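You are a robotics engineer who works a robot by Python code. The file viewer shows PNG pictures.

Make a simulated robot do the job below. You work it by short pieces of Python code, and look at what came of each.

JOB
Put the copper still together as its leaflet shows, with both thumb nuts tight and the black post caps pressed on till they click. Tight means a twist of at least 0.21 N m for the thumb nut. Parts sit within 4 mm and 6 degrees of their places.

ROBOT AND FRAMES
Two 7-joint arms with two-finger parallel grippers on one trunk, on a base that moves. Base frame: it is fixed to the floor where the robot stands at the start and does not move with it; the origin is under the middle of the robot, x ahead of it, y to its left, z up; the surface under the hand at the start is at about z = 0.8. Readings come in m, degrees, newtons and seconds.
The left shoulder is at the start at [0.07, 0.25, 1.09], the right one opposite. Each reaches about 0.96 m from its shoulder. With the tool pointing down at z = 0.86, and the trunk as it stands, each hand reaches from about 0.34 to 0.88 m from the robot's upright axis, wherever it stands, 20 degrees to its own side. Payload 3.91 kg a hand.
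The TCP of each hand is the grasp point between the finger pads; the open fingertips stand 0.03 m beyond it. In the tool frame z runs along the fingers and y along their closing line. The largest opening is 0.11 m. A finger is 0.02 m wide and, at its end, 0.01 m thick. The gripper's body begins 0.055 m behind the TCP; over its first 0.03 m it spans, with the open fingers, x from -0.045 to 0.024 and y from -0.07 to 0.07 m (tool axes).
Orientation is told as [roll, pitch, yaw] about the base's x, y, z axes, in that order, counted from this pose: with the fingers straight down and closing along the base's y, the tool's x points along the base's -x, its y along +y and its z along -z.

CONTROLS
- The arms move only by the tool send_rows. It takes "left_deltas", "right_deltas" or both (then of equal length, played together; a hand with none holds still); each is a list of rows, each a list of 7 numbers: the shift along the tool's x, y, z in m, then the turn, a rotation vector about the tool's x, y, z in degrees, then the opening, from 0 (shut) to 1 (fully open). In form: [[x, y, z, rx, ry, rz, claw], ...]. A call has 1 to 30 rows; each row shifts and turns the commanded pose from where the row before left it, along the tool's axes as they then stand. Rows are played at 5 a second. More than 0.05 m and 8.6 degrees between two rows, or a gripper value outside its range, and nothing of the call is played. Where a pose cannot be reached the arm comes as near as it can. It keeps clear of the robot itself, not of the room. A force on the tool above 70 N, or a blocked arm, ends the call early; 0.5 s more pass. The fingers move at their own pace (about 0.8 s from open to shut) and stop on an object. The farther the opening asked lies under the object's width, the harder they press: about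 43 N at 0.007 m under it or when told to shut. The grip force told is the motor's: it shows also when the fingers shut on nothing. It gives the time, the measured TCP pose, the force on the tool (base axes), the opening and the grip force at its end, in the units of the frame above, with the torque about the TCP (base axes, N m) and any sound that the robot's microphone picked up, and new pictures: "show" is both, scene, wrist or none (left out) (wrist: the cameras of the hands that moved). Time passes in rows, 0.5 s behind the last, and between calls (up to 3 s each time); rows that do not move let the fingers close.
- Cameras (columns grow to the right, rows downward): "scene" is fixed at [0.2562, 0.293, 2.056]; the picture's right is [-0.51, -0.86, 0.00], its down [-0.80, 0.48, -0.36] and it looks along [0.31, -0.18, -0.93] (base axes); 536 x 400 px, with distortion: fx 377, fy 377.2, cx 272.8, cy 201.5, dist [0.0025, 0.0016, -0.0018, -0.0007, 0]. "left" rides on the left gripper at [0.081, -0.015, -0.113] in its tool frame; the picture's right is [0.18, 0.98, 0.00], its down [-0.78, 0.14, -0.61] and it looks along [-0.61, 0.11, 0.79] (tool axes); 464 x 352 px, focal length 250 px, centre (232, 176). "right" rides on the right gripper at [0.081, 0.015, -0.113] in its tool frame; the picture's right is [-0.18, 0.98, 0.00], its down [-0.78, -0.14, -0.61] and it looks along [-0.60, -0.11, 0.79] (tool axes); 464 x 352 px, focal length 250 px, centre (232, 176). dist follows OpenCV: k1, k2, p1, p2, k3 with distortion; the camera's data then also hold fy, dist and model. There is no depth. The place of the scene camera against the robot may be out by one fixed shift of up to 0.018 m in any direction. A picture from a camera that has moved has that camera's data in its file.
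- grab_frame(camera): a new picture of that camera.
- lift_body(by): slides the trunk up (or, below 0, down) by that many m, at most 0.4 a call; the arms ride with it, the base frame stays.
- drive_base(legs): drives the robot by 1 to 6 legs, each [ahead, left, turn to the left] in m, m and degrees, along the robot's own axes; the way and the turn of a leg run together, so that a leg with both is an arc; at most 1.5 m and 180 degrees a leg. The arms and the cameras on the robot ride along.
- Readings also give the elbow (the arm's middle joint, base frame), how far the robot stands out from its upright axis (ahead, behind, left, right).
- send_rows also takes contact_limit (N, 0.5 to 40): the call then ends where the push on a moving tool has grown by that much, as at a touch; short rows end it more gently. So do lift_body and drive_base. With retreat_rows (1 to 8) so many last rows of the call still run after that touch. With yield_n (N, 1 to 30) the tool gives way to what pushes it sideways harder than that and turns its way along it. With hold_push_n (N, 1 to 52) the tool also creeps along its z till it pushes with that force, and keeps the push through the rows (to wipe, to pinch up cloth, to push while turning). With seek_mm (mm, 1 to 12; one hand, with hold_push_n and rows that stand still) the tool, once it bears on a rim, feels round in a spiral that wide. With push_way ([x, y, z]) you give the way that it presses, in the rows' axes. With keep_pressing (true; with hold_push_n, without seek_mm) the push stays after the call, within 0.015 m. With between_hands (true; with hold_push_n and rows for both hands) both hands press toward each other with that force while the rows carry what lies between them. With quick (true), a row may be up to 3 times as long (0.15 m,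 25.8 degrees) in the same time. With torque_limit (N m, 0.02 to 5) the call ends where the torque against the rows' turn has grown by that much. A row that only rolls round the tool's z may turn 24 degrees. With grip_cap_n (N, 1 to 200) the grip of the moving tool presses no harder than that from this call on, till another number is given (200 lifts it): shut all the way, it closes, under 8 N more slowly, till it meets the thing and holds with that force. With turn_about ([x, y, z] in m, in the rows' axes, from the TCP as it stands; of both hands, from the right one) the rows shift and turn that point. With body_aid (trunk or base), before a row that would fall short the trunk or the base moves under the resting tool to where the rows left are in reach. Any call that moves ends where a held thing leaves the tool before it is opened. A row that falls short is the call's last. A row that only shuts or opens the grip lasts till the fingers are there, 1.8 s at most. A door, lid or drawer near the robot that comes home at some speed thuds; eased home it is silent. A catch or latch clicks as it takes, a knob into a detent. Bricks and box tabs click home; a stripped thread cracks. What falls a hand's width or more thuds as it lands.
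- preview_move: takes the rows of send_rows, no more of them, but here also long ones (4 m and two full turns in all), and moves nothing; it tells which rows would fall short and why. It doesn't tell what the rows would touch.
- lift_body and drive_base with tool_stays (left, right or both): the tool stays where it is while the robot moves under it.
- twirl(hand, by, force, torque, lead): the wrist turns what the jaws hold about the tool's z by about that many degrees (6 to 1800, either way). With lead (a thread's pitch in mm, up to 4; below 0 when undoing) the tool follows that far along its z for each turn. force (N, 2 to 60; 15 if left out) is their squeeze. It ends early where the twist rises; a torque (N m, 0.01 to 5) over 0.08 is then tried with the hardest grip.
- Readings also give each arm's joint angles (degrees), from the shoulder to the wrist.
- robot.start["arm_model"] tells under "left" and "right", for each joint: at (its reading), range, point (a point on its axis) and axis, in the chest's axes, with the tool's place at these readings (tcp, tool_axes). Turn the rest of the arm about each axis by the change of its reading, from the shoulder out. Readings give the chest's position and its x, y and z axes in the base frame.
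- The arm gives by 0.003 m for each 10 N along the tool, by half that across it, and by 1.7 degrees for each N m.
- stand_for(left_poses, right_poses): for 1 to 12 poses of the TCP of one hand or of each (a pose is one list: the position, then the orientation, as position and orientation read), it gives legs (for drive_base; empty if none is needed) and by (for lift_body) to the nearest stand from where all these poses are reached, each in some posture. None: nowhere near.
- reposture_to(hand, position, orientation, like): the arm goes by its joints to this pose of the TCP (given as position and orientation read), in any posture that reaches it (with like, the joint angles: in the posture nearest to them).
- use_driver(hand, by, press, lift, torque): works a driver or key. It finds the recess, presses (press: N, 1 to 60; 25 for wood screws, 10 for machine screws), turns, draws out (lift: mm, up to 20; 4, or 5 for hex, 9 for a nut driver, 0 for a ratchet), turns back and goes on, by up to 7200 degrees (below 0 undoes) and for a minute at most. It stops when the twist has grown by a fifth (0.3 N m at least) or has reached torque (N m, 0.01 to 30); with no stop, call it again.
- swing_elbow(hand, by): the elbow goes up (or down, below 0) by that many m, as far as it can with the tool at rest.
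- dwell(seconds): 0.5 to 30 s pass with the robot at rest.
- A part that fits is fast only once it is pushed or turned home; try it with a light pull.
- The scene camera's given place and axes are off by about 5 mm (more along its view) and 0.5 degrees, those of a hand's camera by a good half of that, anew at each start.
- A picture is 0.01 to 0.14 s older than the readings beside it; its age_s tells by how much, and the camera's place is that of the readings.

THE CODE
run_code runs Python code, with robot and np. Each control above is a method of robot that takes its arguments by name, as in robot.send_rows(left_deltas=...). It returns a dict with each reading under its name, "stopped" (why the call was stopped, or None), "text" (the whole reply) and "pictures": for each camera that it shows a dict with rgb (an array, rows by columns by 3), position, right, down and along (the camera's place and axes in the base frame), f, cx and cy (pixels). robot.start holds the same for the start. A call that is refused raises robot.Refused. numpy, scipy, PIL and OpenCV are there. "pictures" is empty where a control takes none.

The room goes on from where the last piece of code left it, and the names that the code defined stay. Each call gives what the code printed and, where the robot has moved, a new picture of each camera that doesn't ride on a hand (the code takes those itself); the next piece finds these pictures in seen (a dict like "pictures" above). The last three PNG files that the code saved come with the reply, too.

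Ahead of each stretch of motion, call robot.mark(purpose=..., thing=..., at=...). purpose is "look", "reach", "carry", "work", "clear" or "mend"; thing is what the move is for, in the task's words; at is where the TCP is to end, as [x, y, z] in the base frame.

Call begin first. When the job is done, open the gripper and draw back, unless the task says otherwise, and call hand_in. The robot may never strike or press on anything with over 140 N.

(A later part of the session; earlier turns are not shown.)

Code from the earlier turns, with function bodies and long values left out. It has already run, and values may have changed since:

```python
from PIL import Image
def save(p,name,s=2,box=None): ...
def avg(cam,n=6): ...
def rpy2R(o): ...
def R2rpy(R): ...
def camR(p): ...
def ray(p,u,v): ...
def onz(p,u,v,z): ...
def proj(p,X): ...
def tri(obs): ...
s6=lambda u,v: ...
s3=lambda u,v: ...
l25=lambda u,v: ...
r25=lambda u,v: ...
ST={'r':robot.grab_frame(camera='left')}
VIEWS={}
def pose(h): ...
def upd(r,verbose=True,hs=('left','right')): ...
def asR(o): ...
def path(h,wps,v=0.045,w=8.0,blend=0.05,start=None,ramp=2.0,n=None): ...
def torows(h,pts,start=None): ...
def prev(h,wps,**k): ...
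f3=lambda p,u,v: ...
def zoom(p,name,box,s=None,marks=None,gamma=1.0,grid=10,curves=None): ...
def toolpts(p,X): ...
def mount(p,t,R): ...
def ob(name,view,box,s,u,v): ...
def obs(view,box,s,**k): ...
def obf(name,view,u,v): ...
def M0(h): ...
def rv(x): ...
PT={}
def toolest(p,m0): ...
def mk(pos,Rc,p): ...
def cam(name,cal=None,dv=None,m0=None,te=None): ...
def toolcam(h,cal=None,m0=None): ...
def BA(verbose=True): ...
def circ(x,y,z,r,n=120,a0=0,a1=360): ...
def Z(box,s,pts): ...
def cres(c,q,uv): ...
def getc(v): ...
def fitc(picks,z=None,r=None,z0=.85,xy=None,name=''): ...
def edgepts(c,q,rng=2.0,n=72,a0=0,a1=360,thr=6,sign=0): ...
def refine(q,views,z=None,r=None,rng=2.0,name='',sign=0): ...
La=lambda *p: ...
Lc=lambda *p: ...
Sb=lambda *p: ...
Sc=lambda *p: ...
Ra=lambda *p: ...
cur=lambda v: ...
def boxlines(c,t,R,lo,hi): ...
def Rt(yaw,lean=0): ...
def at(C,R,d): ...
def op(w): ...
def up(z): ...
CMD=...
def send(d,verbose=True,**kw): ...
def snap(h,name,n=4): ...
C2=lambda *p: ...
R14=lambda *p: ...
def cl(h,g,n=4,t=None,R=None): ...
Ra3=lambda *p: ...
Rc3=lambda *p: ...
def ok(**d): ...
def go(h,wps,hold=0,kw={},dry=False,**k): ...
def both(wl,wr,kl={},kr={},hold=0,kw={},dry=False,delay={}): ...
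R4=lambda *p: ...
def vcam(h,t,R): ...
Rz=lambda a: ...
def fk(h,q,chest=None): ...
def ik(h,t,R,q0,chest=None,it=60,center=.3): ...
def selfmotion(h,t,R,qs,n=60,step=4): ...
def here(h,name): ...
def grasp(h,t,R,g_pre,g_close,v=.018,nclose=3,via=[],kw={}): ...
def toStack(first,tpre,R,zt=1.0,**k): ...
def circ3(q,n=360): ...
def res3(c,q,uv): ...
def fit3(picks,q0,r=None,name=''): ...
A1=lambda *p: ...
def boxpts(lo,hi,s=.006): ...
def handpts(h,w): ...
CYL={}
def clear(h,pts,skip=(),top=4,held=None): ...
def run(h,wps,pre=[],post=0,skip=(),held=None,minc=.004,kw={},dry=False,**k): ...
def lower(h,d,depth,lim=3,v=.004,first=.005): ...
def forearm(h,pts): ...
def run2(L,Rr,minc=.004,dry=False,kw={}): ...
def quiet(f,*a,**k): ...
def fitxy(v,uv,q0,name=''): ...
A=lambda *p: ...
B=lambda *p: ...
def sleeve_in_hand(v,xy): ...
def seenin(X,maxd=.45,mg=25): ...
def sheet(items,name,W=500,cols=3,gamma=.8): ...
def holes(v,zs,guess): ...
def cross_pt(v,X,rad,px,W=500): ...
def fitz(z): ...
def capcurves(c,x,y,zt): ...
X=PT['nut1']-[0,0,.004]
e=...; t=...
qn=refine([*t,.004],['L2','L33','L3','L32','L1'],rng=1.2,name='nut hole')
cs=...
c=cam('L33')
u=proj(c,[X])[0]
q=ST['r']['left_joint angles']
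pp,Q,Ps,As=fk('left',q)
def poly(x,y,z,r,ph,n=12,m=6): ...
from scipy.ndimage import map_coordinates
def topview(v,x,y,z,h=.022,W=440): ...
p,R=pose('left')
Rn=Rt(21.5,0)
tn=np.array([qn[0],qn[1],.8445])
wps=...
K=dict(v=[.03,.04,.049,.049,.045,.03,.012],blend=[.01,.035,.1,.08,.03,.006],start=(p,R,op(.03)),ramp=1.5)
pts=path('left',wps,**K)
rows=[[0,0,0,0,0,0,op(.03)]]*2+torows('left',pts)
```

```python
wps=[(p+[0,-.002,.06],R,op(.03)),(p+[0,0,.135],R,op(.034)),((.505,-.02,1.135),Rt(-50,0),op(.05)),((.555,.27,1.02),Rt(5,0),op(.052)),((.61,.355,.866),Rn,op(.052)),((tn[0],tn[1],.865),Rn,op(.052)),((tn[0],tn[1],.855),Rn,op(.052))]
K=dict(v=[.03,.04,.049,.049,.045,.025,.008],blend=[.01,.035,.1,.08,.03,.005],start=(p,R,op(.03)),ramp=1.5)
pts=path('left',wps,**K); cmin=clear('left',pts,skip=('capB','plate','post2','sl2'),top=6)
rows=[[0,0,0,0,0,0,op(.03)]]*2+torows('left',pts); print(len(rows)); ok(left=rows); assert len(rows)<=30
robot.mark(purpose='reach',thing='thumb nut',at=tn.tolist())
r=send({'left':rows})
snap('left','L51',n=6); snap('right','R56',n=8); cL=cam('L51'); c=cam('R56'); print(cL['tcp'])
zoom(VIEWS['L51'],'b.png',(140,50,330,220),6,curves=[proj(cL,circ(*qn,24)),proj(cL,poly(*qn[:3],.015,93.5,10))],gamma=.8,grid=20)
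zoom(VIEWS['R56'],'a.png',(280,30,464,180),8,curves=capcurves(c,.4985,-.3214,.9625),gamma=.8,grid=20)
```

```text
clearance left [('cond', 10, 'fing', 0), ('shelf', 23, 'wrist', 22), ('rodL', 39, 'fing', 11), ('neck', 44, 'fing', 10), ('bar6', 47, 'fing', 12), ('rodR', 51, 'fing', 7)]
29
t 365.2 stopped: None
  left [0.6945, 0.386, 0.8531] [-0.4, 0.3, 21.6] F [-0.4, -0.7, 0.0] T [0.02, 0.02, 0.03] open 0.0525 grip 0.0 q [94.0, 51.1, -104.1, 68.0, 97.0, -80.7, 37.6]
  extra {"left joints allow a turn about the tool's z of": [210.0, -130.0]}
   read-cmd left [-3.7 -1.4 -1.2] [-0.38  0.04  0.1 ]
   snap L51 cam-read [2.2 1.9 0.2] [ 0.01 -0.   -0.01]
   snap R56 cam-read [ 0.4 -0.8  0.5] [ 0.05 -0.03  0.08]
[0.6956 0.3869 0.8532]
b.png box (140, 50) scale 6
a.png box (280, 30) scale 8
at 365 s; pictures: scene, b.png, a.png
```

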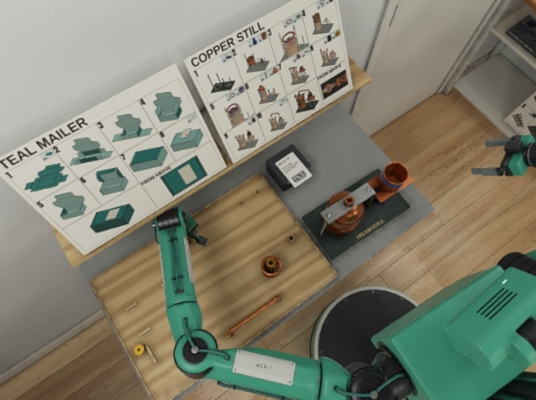

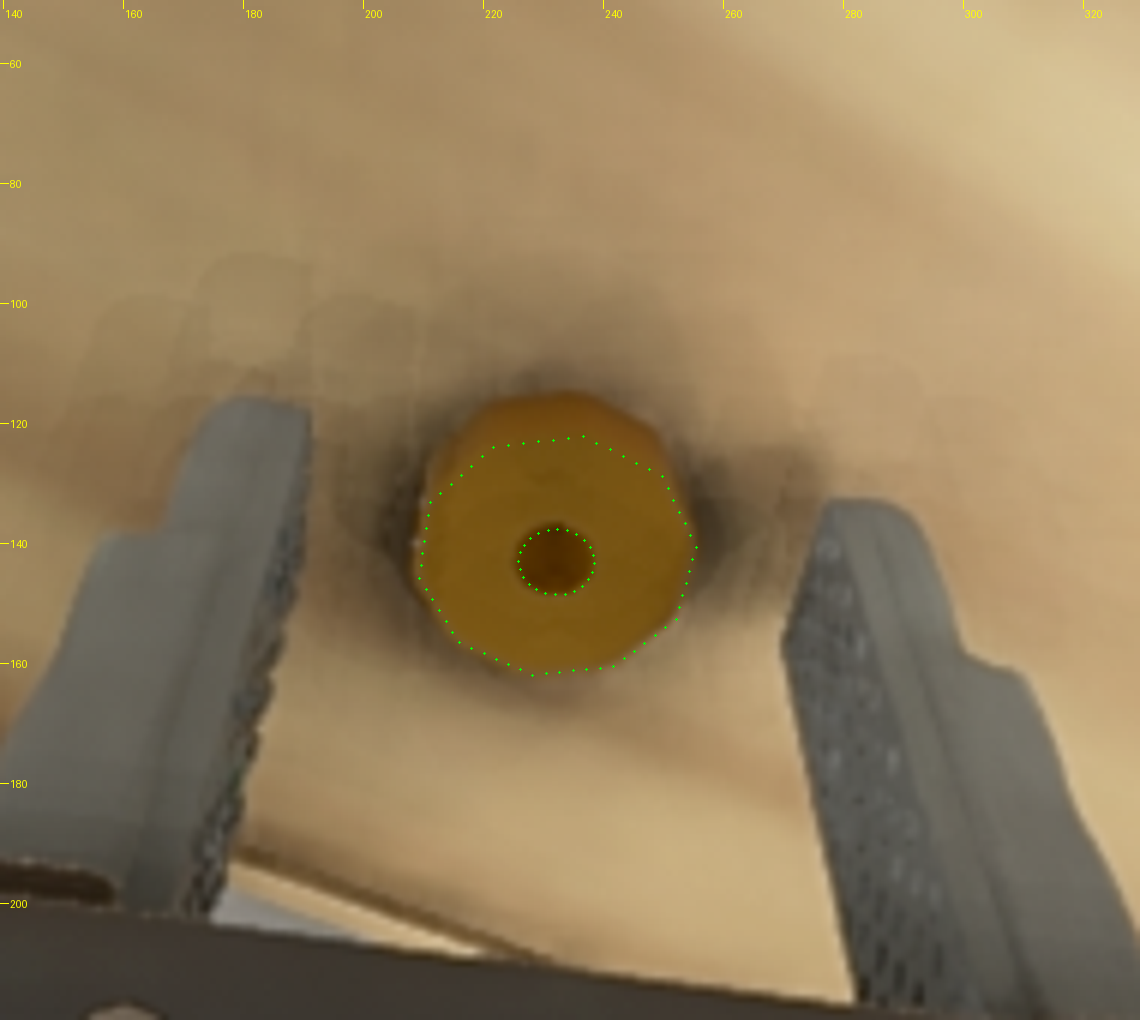

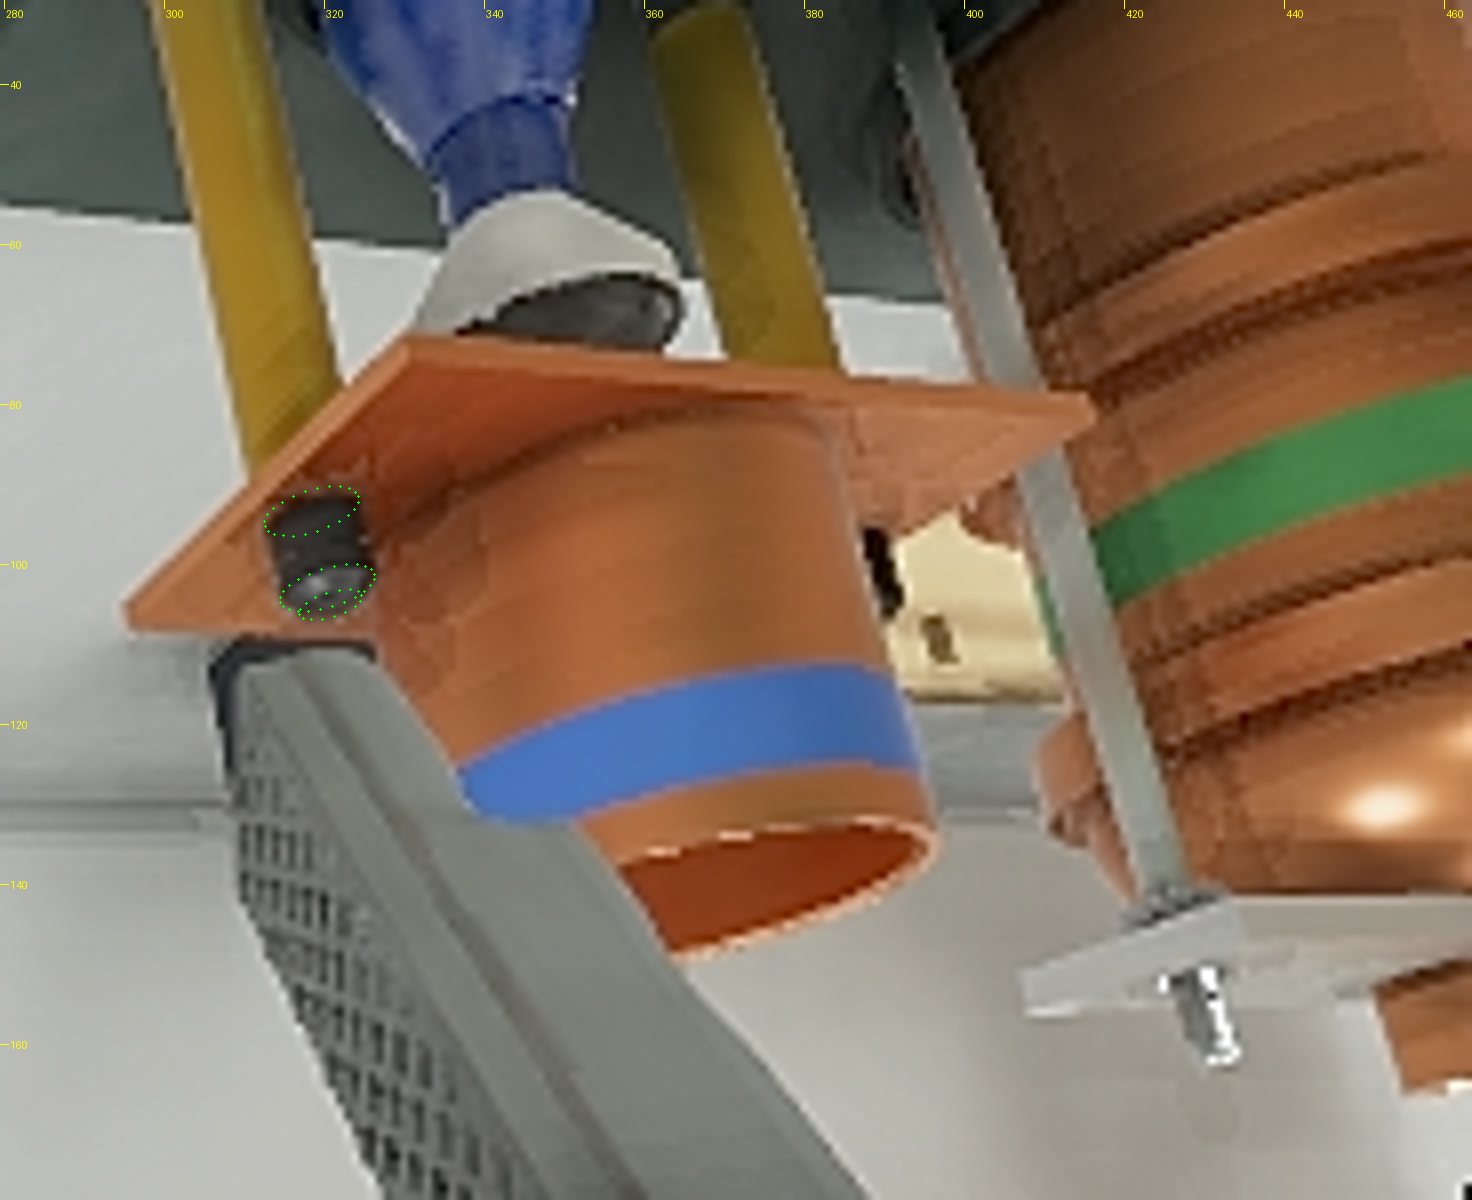

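```python
p,R=pose('left'); CMD['left']=(p,R)
r=go('left',[(p+[.0016,.0009,-.009],Rn,op(.04))],v=.004,ramp=1)
snap('left','L52',n=6); cL=cam('L52'); t=cL['tcp']
q=refine([*qn[:3],.0041],['L52'],z=qn[2],rng=1.5,name='hole'); print(t,cL['R'].T@(q[:3]-t))
zoom(VIEWS['L52'],'b.png',(180,100,290,190),10,curves=[proj(cL,circ(*q,24))],gamma=.6,grid=20)
Image.fromarray(topview('L52',*q[:3],W=660)).point(lambda v:min(255,v*1.6)).save('a.png')
```

```text
t 366.7 stopped: None
  left [0.698, 0.3893, 0.8429] [0.0, 0.2, 21.7] F [-0.8, -0.7, -0.1] T [0.01, 0.0, 0.0] open 0.0401 grip 0.0 q [93.1, 50.6, -104.1, 67.0, 96.5, -80.0, 37.3]
  extra {"left joints allow a turn about the tool's z of": [210.0, -130.0]}
   read-cmd left [ 1.9  2.4 -1.2] [-0.07  0.19  0.2 ]
   snap L52 cam-read [0.9 1.  0.6] [ 0.11 -0.05  0.11]
hole [0.6987 0.3889 0.8238 0.0042] med 0.11 72
[0.6985 0.3899 0.8432] [ 0.0001 -0.0011  0.0194]
b.png box (180, 100) scale 10
at 367 s; pictures: scene, b.png, a.png
```

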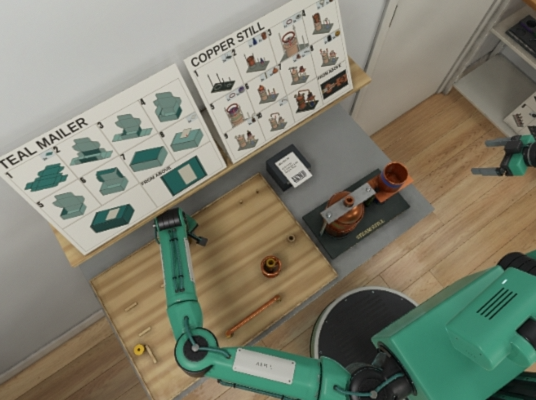

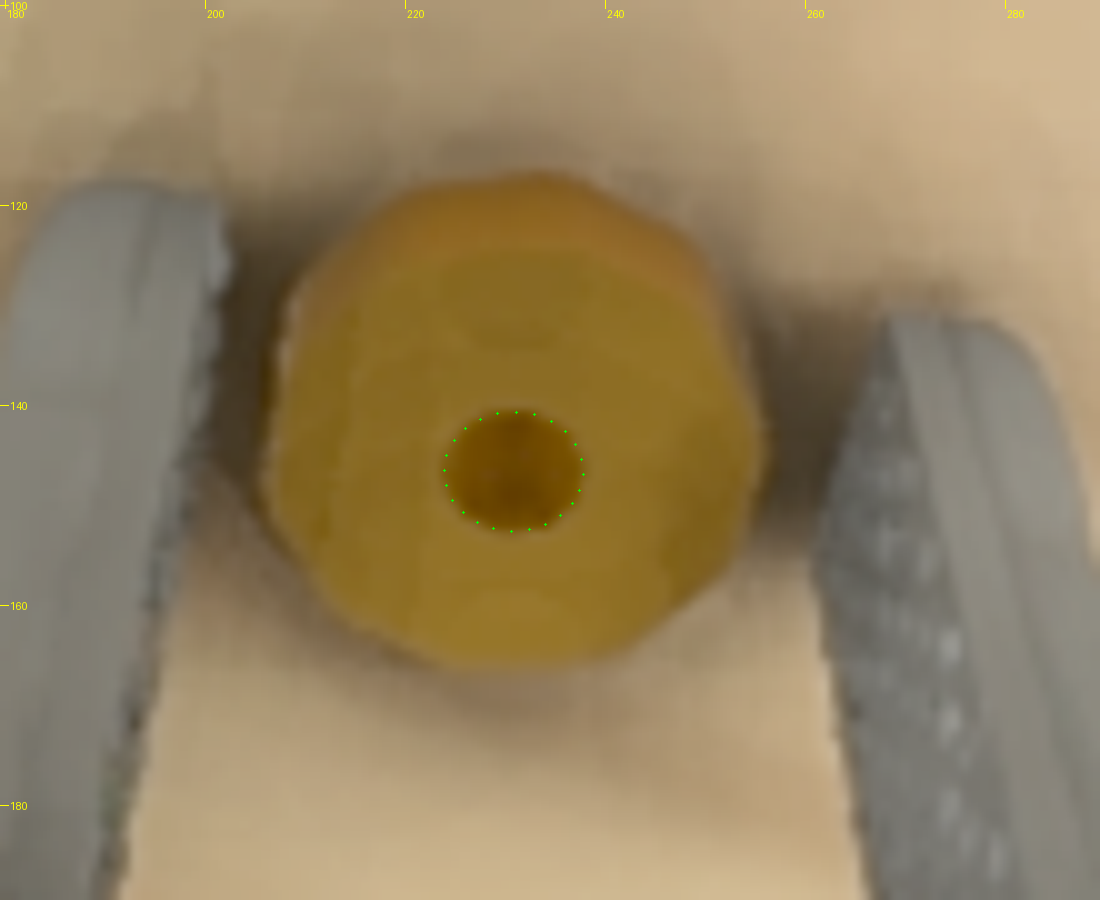

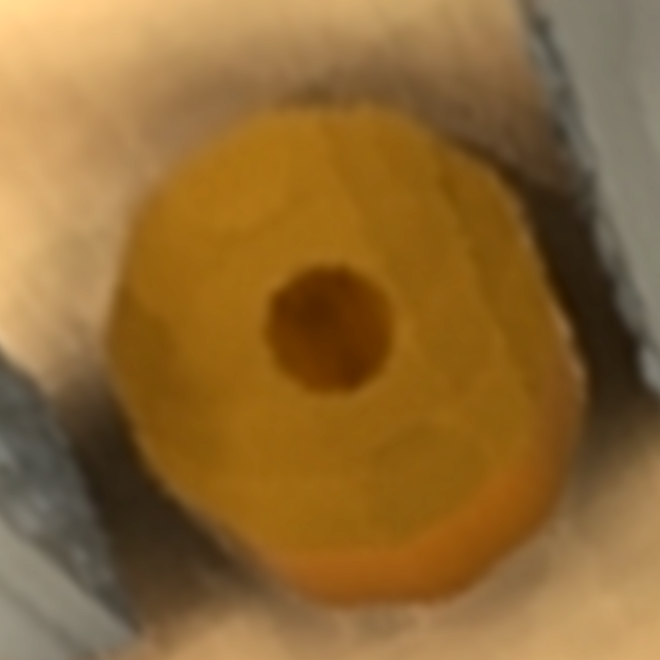

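```python
r=send({'left':[[0,0,0,0,0,0,0]]*3})
snap('left','L53',n=6); cL=cam('L53'); t=cL['tcp']
q=refine([t[0],t[1],qn[2],.0041],['L53'],z=qn[2],rng=1.5,name='hole'); NT=cL['R'].T@(q[:3]-t); print(t,NT)
zoom(VIEWS['L53'],'b.png',(180,100,290,190),8,curves=[proj(cL,circ(*q,24))],gamma=.6,grid=20)
p,R=pose('left'); PR=PT['rodR']; Rs_=Rt(92.7,0)
held=np.concatenate([circ(0,0,z,rr,12) for z,rr in ((.0195,.015),(.0295,.015),(.0355,.008))])
wps=[(p+[-.003,-.001,.018],R),((.615,.355,.868),Rt(26,0)),((.56,.24,1.05),Rt(48,0)),((.505,0,1.15),Rt(76,0)),((PR[0],PR[1],1.148),Rs_),((PR[0],PR[1],1.112),Rs_)]
K=dict(v=[.012,.035,.048,.048,.045,.018],blend=[.008,.035,.08,.07,.018],ramp=1.5)
pts=path('left',wps,**K); cmin=clear('left',[(a,b,op(.029)) for a,b,g in pts],held=held,top=6); forearm('left',pts)
rows=torows('left',pts); print(len(rows)); ok(left=rows)
print(robot.preview_move(left_deltas=torows('left',pts[1::2]+[(np.array([PR[0],PR[1],1.075]),Rs_,0)])+[[0,0,0,0,0,33,0]]*10)['text'])
```

```text
t 367.7 stopped: None
  left [0.6974, 0.3881, 0.8444] [0.4, -0.3, 21.6] F [0.3, -0.4, -0.9] T [-0.04, 0.01, 0.02] open 0.0272 grip 43.1 q [93.2, 50.6, -104.2, 67.4, 96.0, -79.9, 37.8]
  extra {'left_mean force': [0.04, 0.16, 0.24], 'right_mean force': [0.11, -0.11, 0.24], "left joints allow a turn about the tool's z of": [210.0, -130.0]}
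   read-cmd left [1.3 1.2 0.3] [ 0.48 -0.13  0.1 ]
   snap L53 cam-read [ 0.5  0.6 -0.6] [-0.04  0.07  0.07]
hole [0.6985 0.3891 0.8238 0.0042] med 0.1 72
[0.6976 0.3884 0.8441] [-0.001   0.0001  0.0203]
b.png box (180, 100) scale 8
clearance left [('shelf', 19, 'wrist', 4), ('rodR', 31, 'held', 20), ('bar1', 48, 'held', 20), ('bar0', 48, 'held', 20), ('bar2', 50, 'held', 20), ('neck', 54, 'held', 20)]
forearm left 174 ('pipeC', 0) end q [125.   8. -99.  90. 124. -87. 171.] elbow [0.4  0.21 1.31]
21
every row is in reach
at 368 s; pictures: scene, b.png
```

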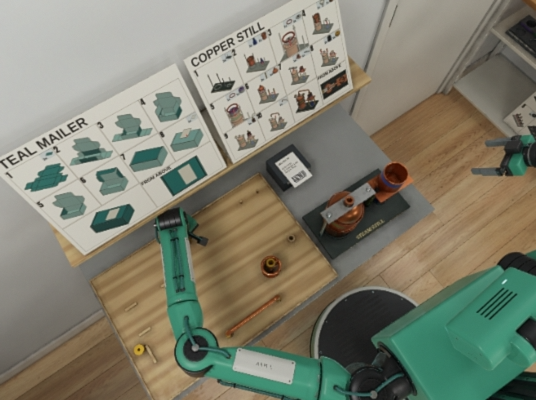

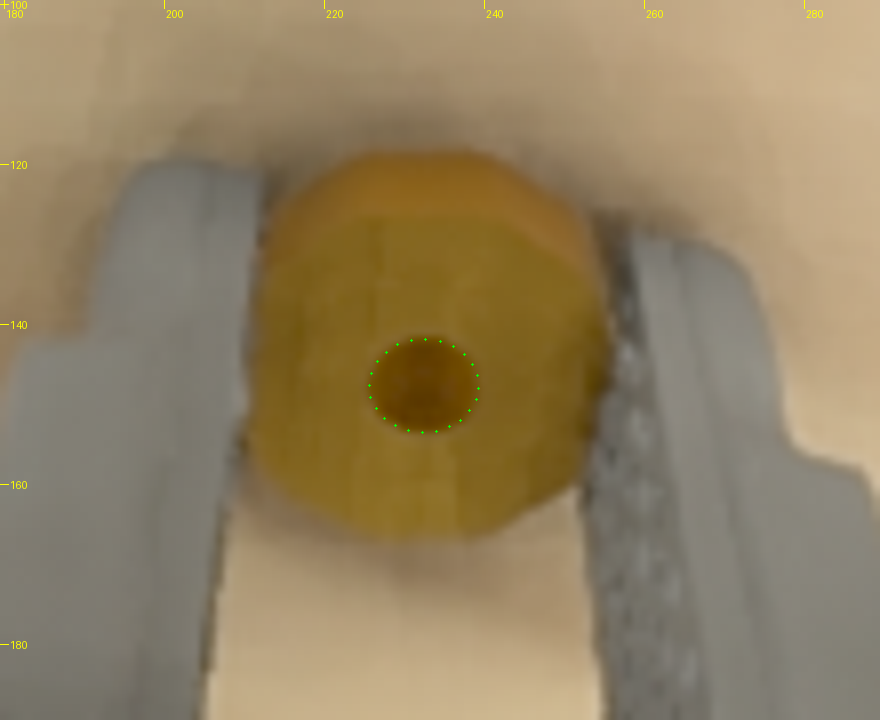

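```python
NT=np.array([-.0006,.0001,.0197]); Rs_=Rt(85,0); tq=PR-Rs_@NT
wps=[(p+[-.003,-.001,.018],R),((.615,.355,.866),Rt(25,0)),((.56,.24,1.05),Rt(45,0)),((.505,0,1.15),Rt(70,0)),((tq[0],tq[1],1.148),Rs_),((tq[0],tq[1],1.112),Rs_)]
pts=path('left',wps,**K); cmin=clear('left',[(a,b,op(.029)) for a,b,g in pts],held=held,top=3); assert cmin>.015
rows=torows('left',pts); ok(left=rows)
robot.mark(purpose='carry',thing='thumb nut',at=[float(tq[0]),float(tq[1]),1.078])
r=send({'left':rows})
snap('left','L54',n=8); snap('right','R57',n=8); cL=cam('L54'); c=cam('R57'); t=cL['tcp']; print(t,R2rpy(cL['R']))
npos=t+cL['R']@NT
zoom(VIEWS['L54'],'b.png',(150,50,320,220),7,curves=[proj(cL,circ(*npos,.0042,16)),proj(cL,circ(*PR,.0029,16)),proj(cL,circ(*PR[:2],1.029,.0058,24))],gamma=.8,grid=20)
```

```text
clearance left [('shelf', 20, 'wrist', 4), ('rodR', 31, 'held', 20), ('bar1', 48, 'held', 20)]
t 372.9 stopped: None
  left [0.4904, -0.1516, 1.1141] [0.1, 0.1, 85.0] F [0.0, 0.0, -1.0] T [0.02, 0.0, 0.01] open 0.0272 grip 42.9 q [123.2, 8.5, -96.9, 90.7, 122.8, -88.3, 164.7]
  extra {"left joints allow a turn about the tool's z of": [340.0, -30.0]}
   read-cmd left [ 1.1  0.3 -2.6] [ 0.39 -0.02  0.1 ]
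   snap L54 cam-read [-0.2 -0.2 -1.3] [0.06 0.04 0.05]
   snap R57 cam-read [-0.7 -0.7 -0.5] [ 0.05 -0.05  0.24]
[ 0.4902 -0.1516  1.1135] [ 0.1293  0.0665 85.0279]
b.png box (150, 50) scale 7
at 373 s; pictures: scene, b.png
```

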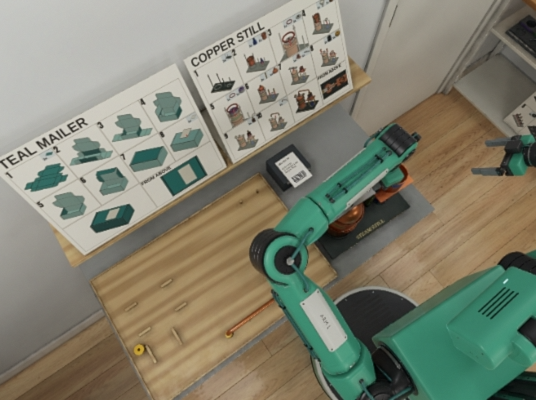

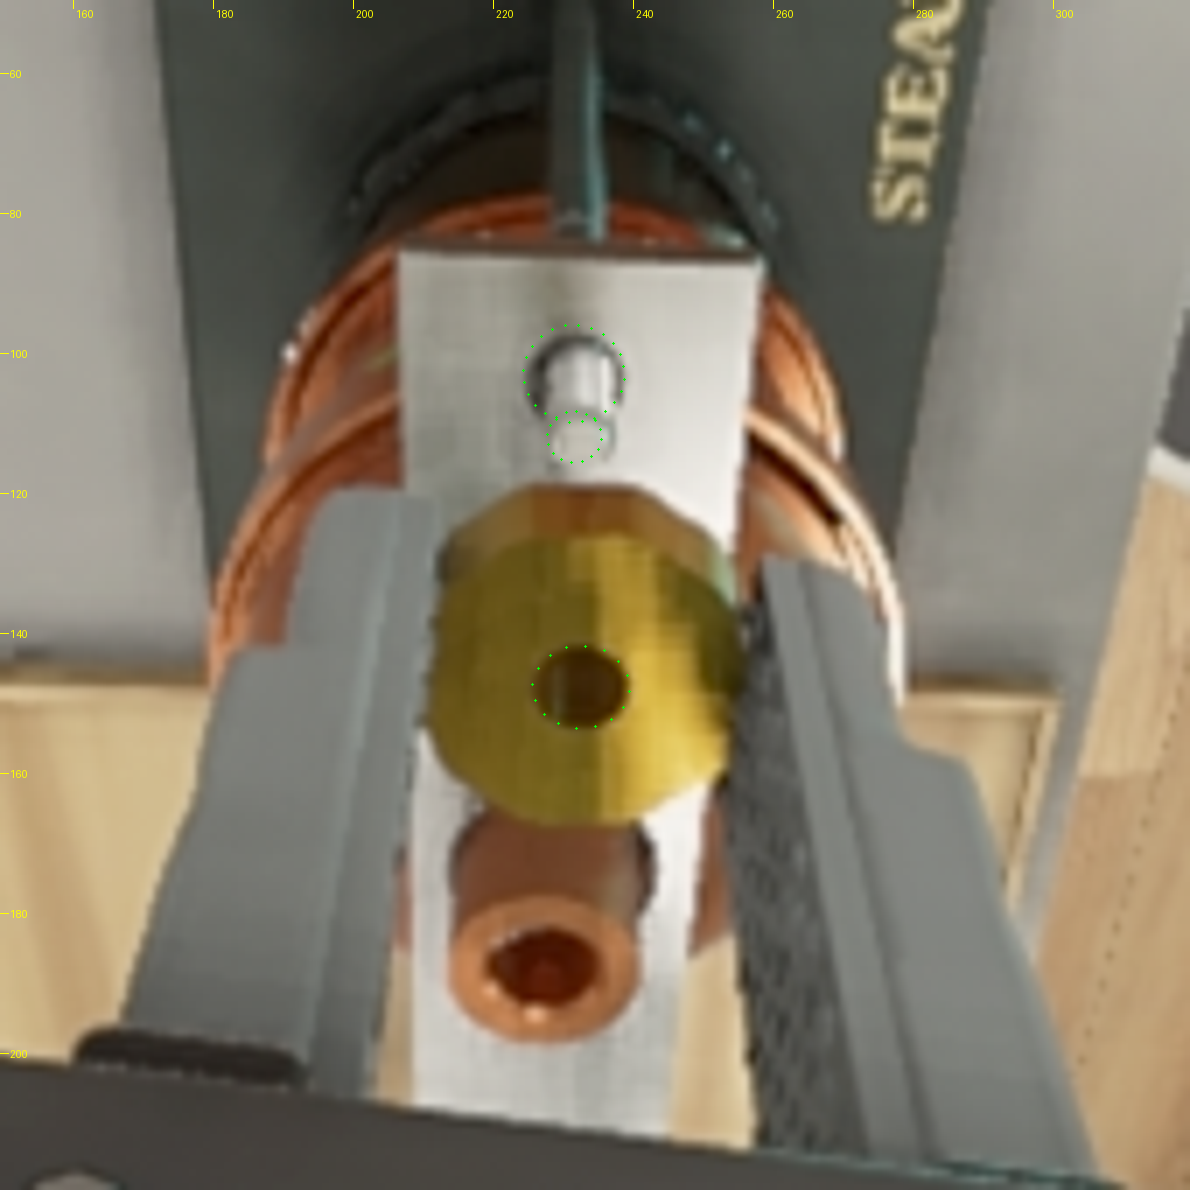

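```python
rod=onz(cL,232.4,112.3,1.046); print(rod,npos,(rod-npos)*1e3)
cA=[onz(cL,*uv,1.029) for uv in Z((150,50),7,[(400,253),(762,263)])]; print(cA)
p,R=pose('left'); CMD['left']=(p,R); d=np.r_[(rod-npos)[:2],0]
r=go('left',[(p+d+[0,0,-.012],Rs_),(p+d+[0,0,-.028],Rs_)],v=.007,ramp=1,blend=0)
snap('left','L55',n=8); snap('right','R58',n=8); cL=cam('L55'); c=cam('R58'); t=cL['tcp']; npos=t+cL['R']@NT; print(t,npos)
zoom(VIEWS['L55'],'b.png',(190,80,280,175),12,curves=[proj(cL,circ(*npos,.0042,16)),proj(cL,circ(*rod[:2],1.029,.0058,24))],marks=proj(cL,cA),gamma=.8,grid=10)
zoom(VIEWS['R58'],'a.png',(400,135,464,195),16,curves=[proj(c,circ(*npos,.015,24)),proj(c,circ(*PR,.003,12))],gamma=.8,grid=10)
```

```text
[ 0.4902 -0.1525  1.046 ] [ 0.4901 -0.1511  1.0938] [  0.0563  -1.4067 -47.7682]
[array([ 0.5113, -0.1648,  1.029 ]), array([ 0.4714, -0.1674,  1.029 ])]
t 374.4 stopped: None
  left [0.4923, -0.1538, 1.0867] [0.2, 0.1, 85.0] F [0.6, -0.1, -1.0] T [-0.03, -0.03, 0.0] open 0.0272 grip 42.7 q [121.8, 8.4, -98.8, 92.5, 121.4, -85.5, 165.3]
  extra {"left joints allow a turn about the tool's z of": [340.0, -30.0]}
   read-cmd left [ 1.8 -0.8  0.6] [-0.08  0.21 -0.  ]
   snap L55 cam-read [-1.1  0.6  0.2] [ 0.02 -0.    0.05]
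   snap R58 cam-read [-0.7 -0.7 -0.4] [ 0.05 -0.04  0.23]
[ 0.4917 -0.1535  1.0868] [ 0.4916 -0.1529  1.0671]
b.png box (190, 80) scale 12
a.png box (400, 135) scale 16
at 374 s; pictures: scene, b.png, a.png
```

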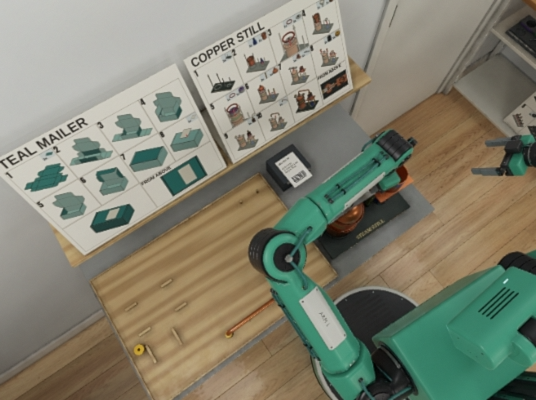

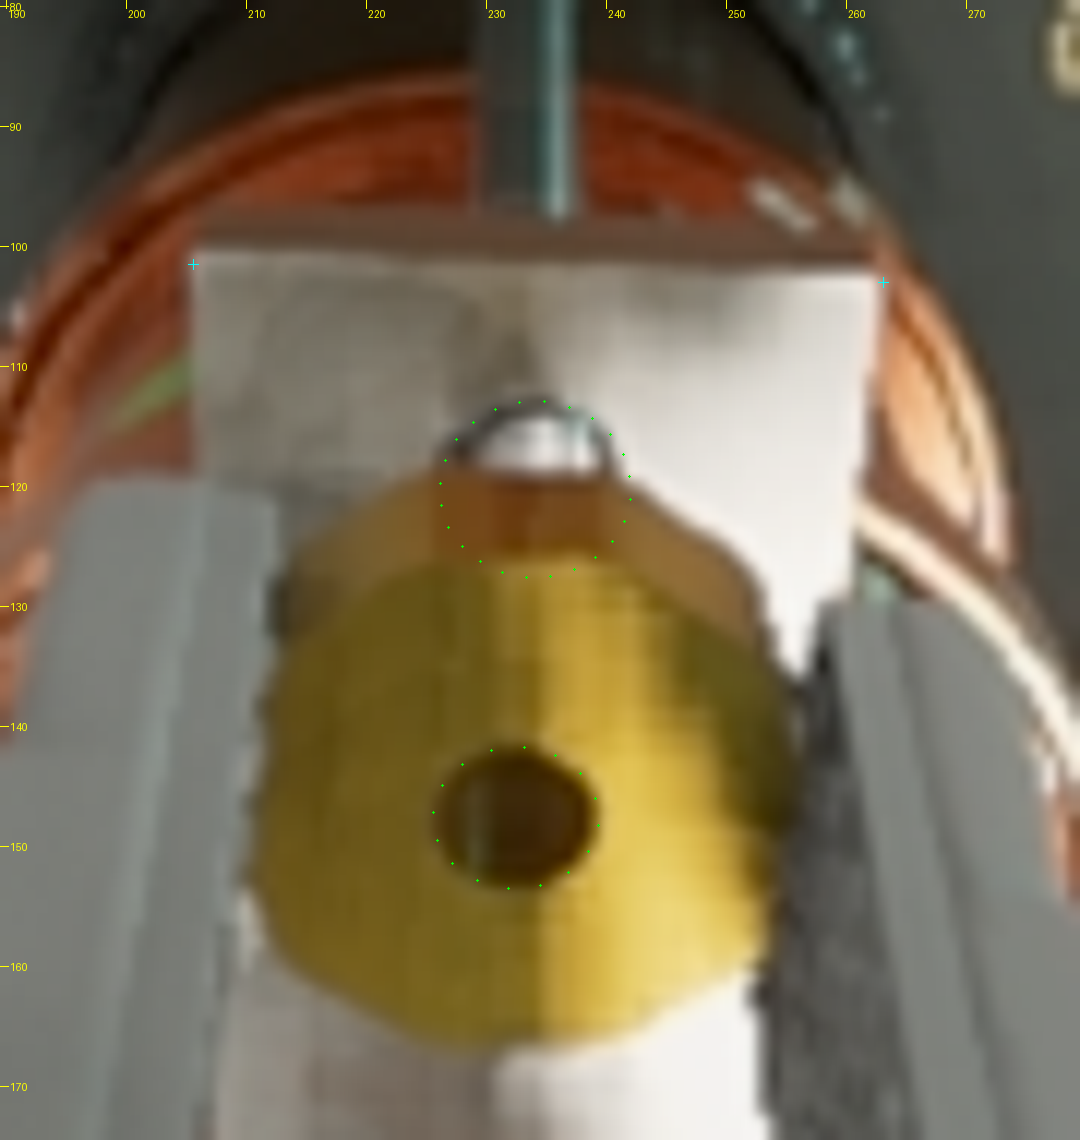

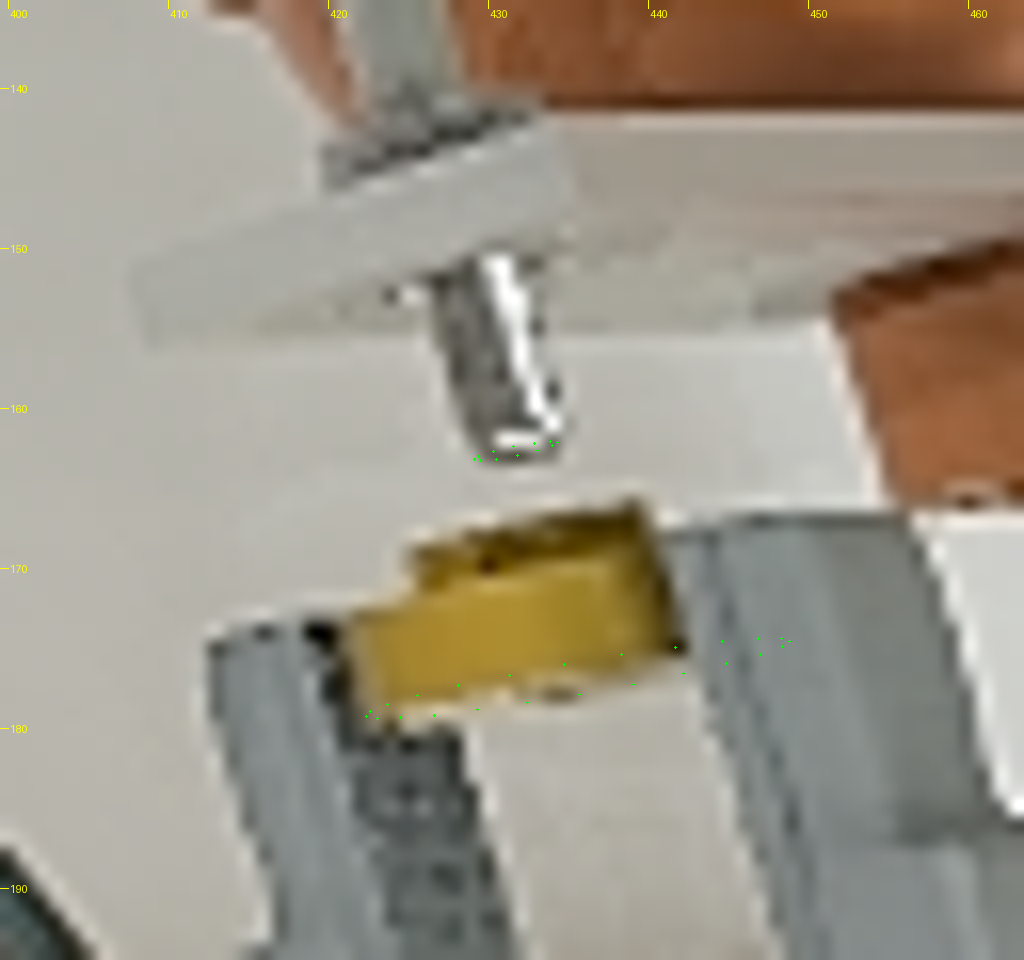

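```python
p,R=pose('left'); d=np.array([-.0011,-.0002,0]); CMD['left']=(p,R)
rows=torows('left',[(p+d+[0,0,-.001],R,0)]+[(p+d+[0,0,-z],R,0) for z in np.arange(.003,.0215,.002)])
ok(left=rows); r=send({'left':rows},contact_limit=4); print('moved',((pose('left')[0]-p)*1e3).round(1))
snap('left','L56',n=8); snap('right','R59',n=8); cL=cam('L56'); c=cam('R59'); t=cL['tcp']; npos=t+cL['R']@NT; print(t,npos)
zoom(VIEWS['L56'],'b.png',(190,80,280,175),12,curves=[proj(cL,circ(*npos,.0042,16))],marks=proj(cL,cA),gamma=.7,grid=10)
zoom(VIEWS['R59'],'a.png',(400,135,464,195),16,curves=[proj(c,circ(*npos,.015,24)),proj(c,circ(*PR,.003,12))],gamma=.8,grid=10)
```

```text
t 377.1 stopped: stopped in row 11 (left hand): the force on the tool changed by as much as was asked; the commanded pose now lies on the row's line, as far along as the tool got
  left [0.4904, -0.1532, 1.0688] [0.2, 0.0, 85.0] F [-0.8, 1.6, -0.8] T [0.04, 0.04, 0.0] open 0.0272 grip 42.9 q [120.6, 8.4, -99.6, 93.9, 120.1, -84.0, 166.3]
  extra {"left joints allow a turn about the tool's z of": [340.0, -30.0], 'stopped in row 11 (left hand)': "the force on the tool changed by as much as was asked; the commanded pose now lies on the row's line, as far along as the tool got"}
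   read-cmd left [-0.8  0.8  3.1] [ 0.1  -0.01 -0.  ]
moved [ -1.9   0.6 -17.9]
   snap L56 cam-read [-0.3  1.2  0.5] [-0.08  0.07  0.06]
   snap R59 cam-read [-0.6 -0.7 -0.5] [ 0.04 -0.04  0.23]
[ 0.4902 -0.1526  1.069 ] [ 0.4901 -0.152   1.0493]
b.png box (190, 80) scale 12
a.png box (400, 135) scale 16
at 377 s; pictures: scene, b.png, a.png
```

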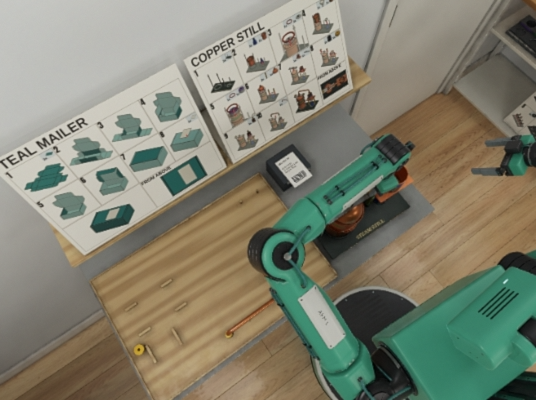

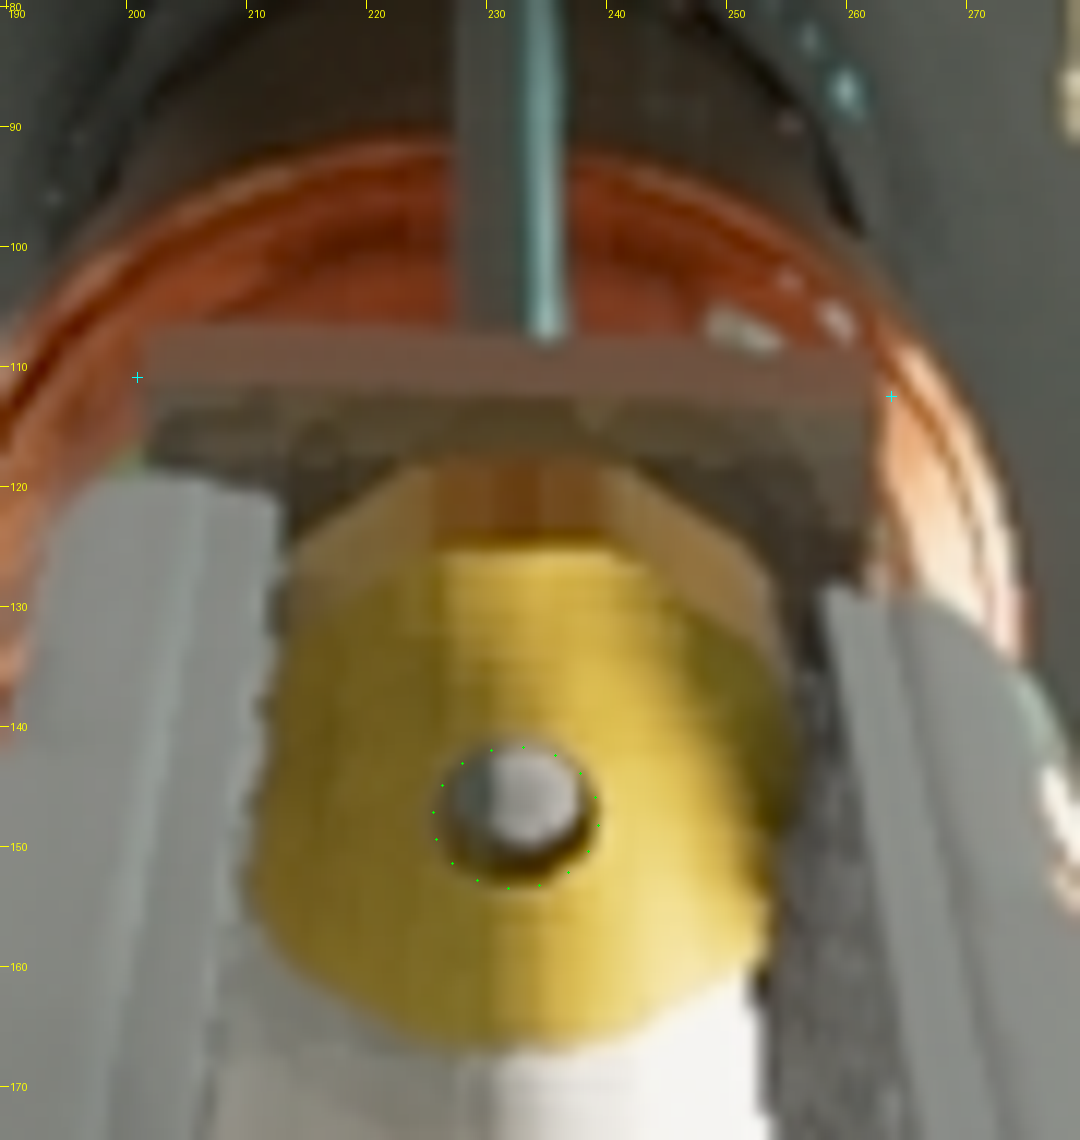

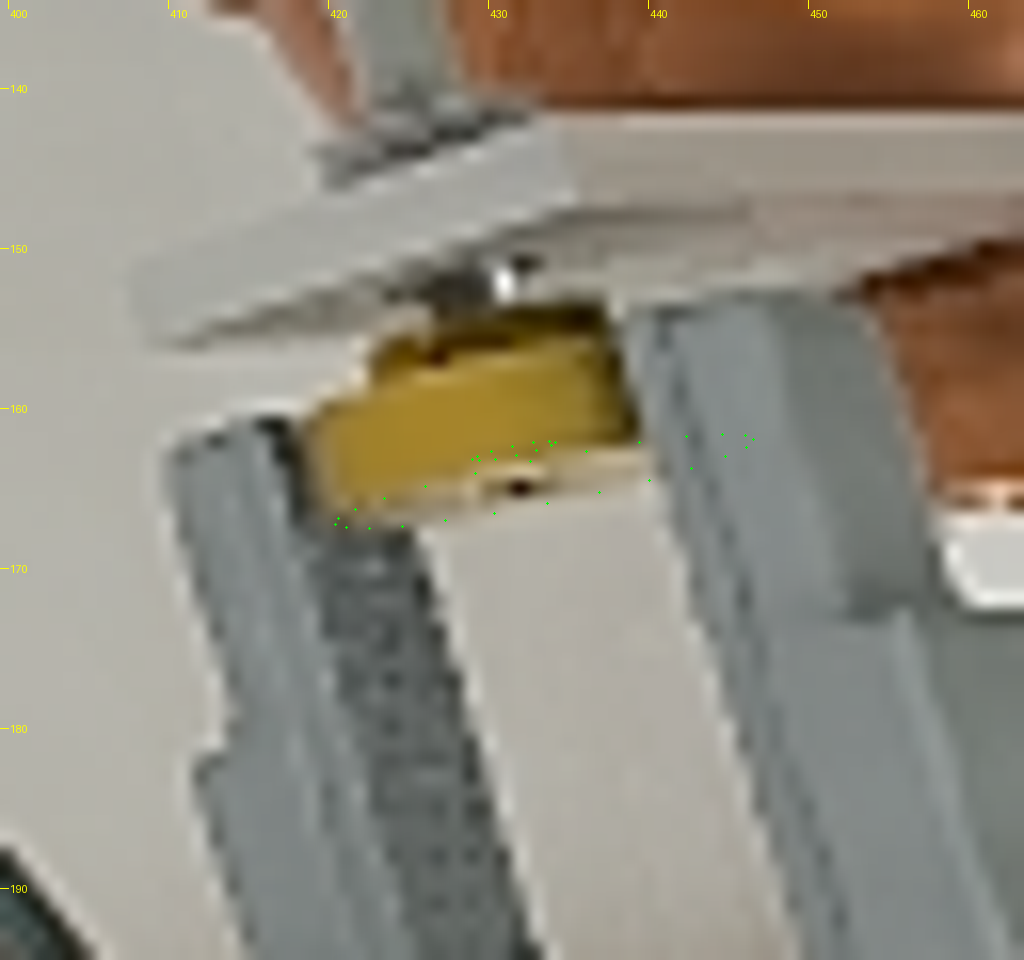

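```python
robot.mark(purpose='work',thing='thumb nut',at=[float(PR[0]),float(PR[1]),1.0647])
p,R=pose('left')
rows=[[0,0,0,0,0,a,0] for a in [8,16]+[22]*11+[14,8]]; print(sum(x[5] for x in rows)); ok(left=rows)
r=send({'left':rows},hold_push_n=4,torque_limit=.15,turn_about=[-.0006,0,0]); print(r['text'][:600]); print((pose('left')[0]-p)*1e3)
snap('left','L57',n=8); snap('right','R60',n=8); cL=cam('L57'); c=cam('R60'); t=cL['tcp']; npos=t+cL['R']@NT; print(t,npos)
zoom(VIEWS['L57'],'b.png',(190,80,280,175),12,curves=[proj(cL,circ(*npos,.0042,16))],gamma=.7,grid=10)
zoom(VIEWS['R60'],'a.png',(400,135,464,195),16,curves=[proj(c,circ(*npos,.015,24)),proj(c,circ(*PR,.003,12))],gamma=.8,grid=10)
```

```text
288
t 380.7 stopped: None
  left [0.4912, -0.1539, 1.068] [-0.1, -0.1, 156.9] F [-4.3, -1.0, 2.2] T [-0.04, -0.03, 0.04] open 0.027 grip 42.9 q [95.2, 6.3, -70.3, 94.0, 96.9, -109.7, -113.2]
  extra {"left joints allow a turn about the tool's z of": [50.0, -290.0]}
   read-cmd left [ 0.8 -0.7 -0.8] [ 0.11 -0.15 -0.1 ]
clock: 380.7
left_position: [0.4912, -0.1539, 1.068]
left_orientation: [-0.1, -0.1, 156.9]
left_contact_force: [-4.3, -1.0, 2.2]
left_torque: [-0.04, -0.03, 0.04]
left_opening: 0.027
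left_finger_force: 42.9
left_joint angles: [95.2, 6.3, -70.3, 94.0, 96.9, -109.7, -113.2]
left_elbow: [0.4651, 0.2013, 1.1291]
right_position: [0.384, -0.4995, 1.0744]
right_orientation: [0.0, -39.8, 26.7]
right_contact_force: [-0.5, -0.4, -0.7]
right_torque: [0.02, -0.04, 0.03]
right_opening: 0.0977
right_finger_force: 0.1
right_joint angles: [137.1, 106.1, -101.4, 135.5, -78.4, 82.7, -172.3]
right_elbow: [0.0094
[ 0.8 -0.7 -0.8]
   snap L57 cam-read [-1.   2.1 -1.4] [-0.14 -0.05  0.02]
   snap R60 cam-read [-0.7 -0.7 -0.5] [ 0.06 -0.06  0.22]
[ 0.4907 -0.153   1.0673] [ 0.4901 -0.1528  1.0476]
b.png box (190, 80) scale 12
a.png box (400, 135) scale 16
at 381 s; pictures: scene, b.png, a.png
```

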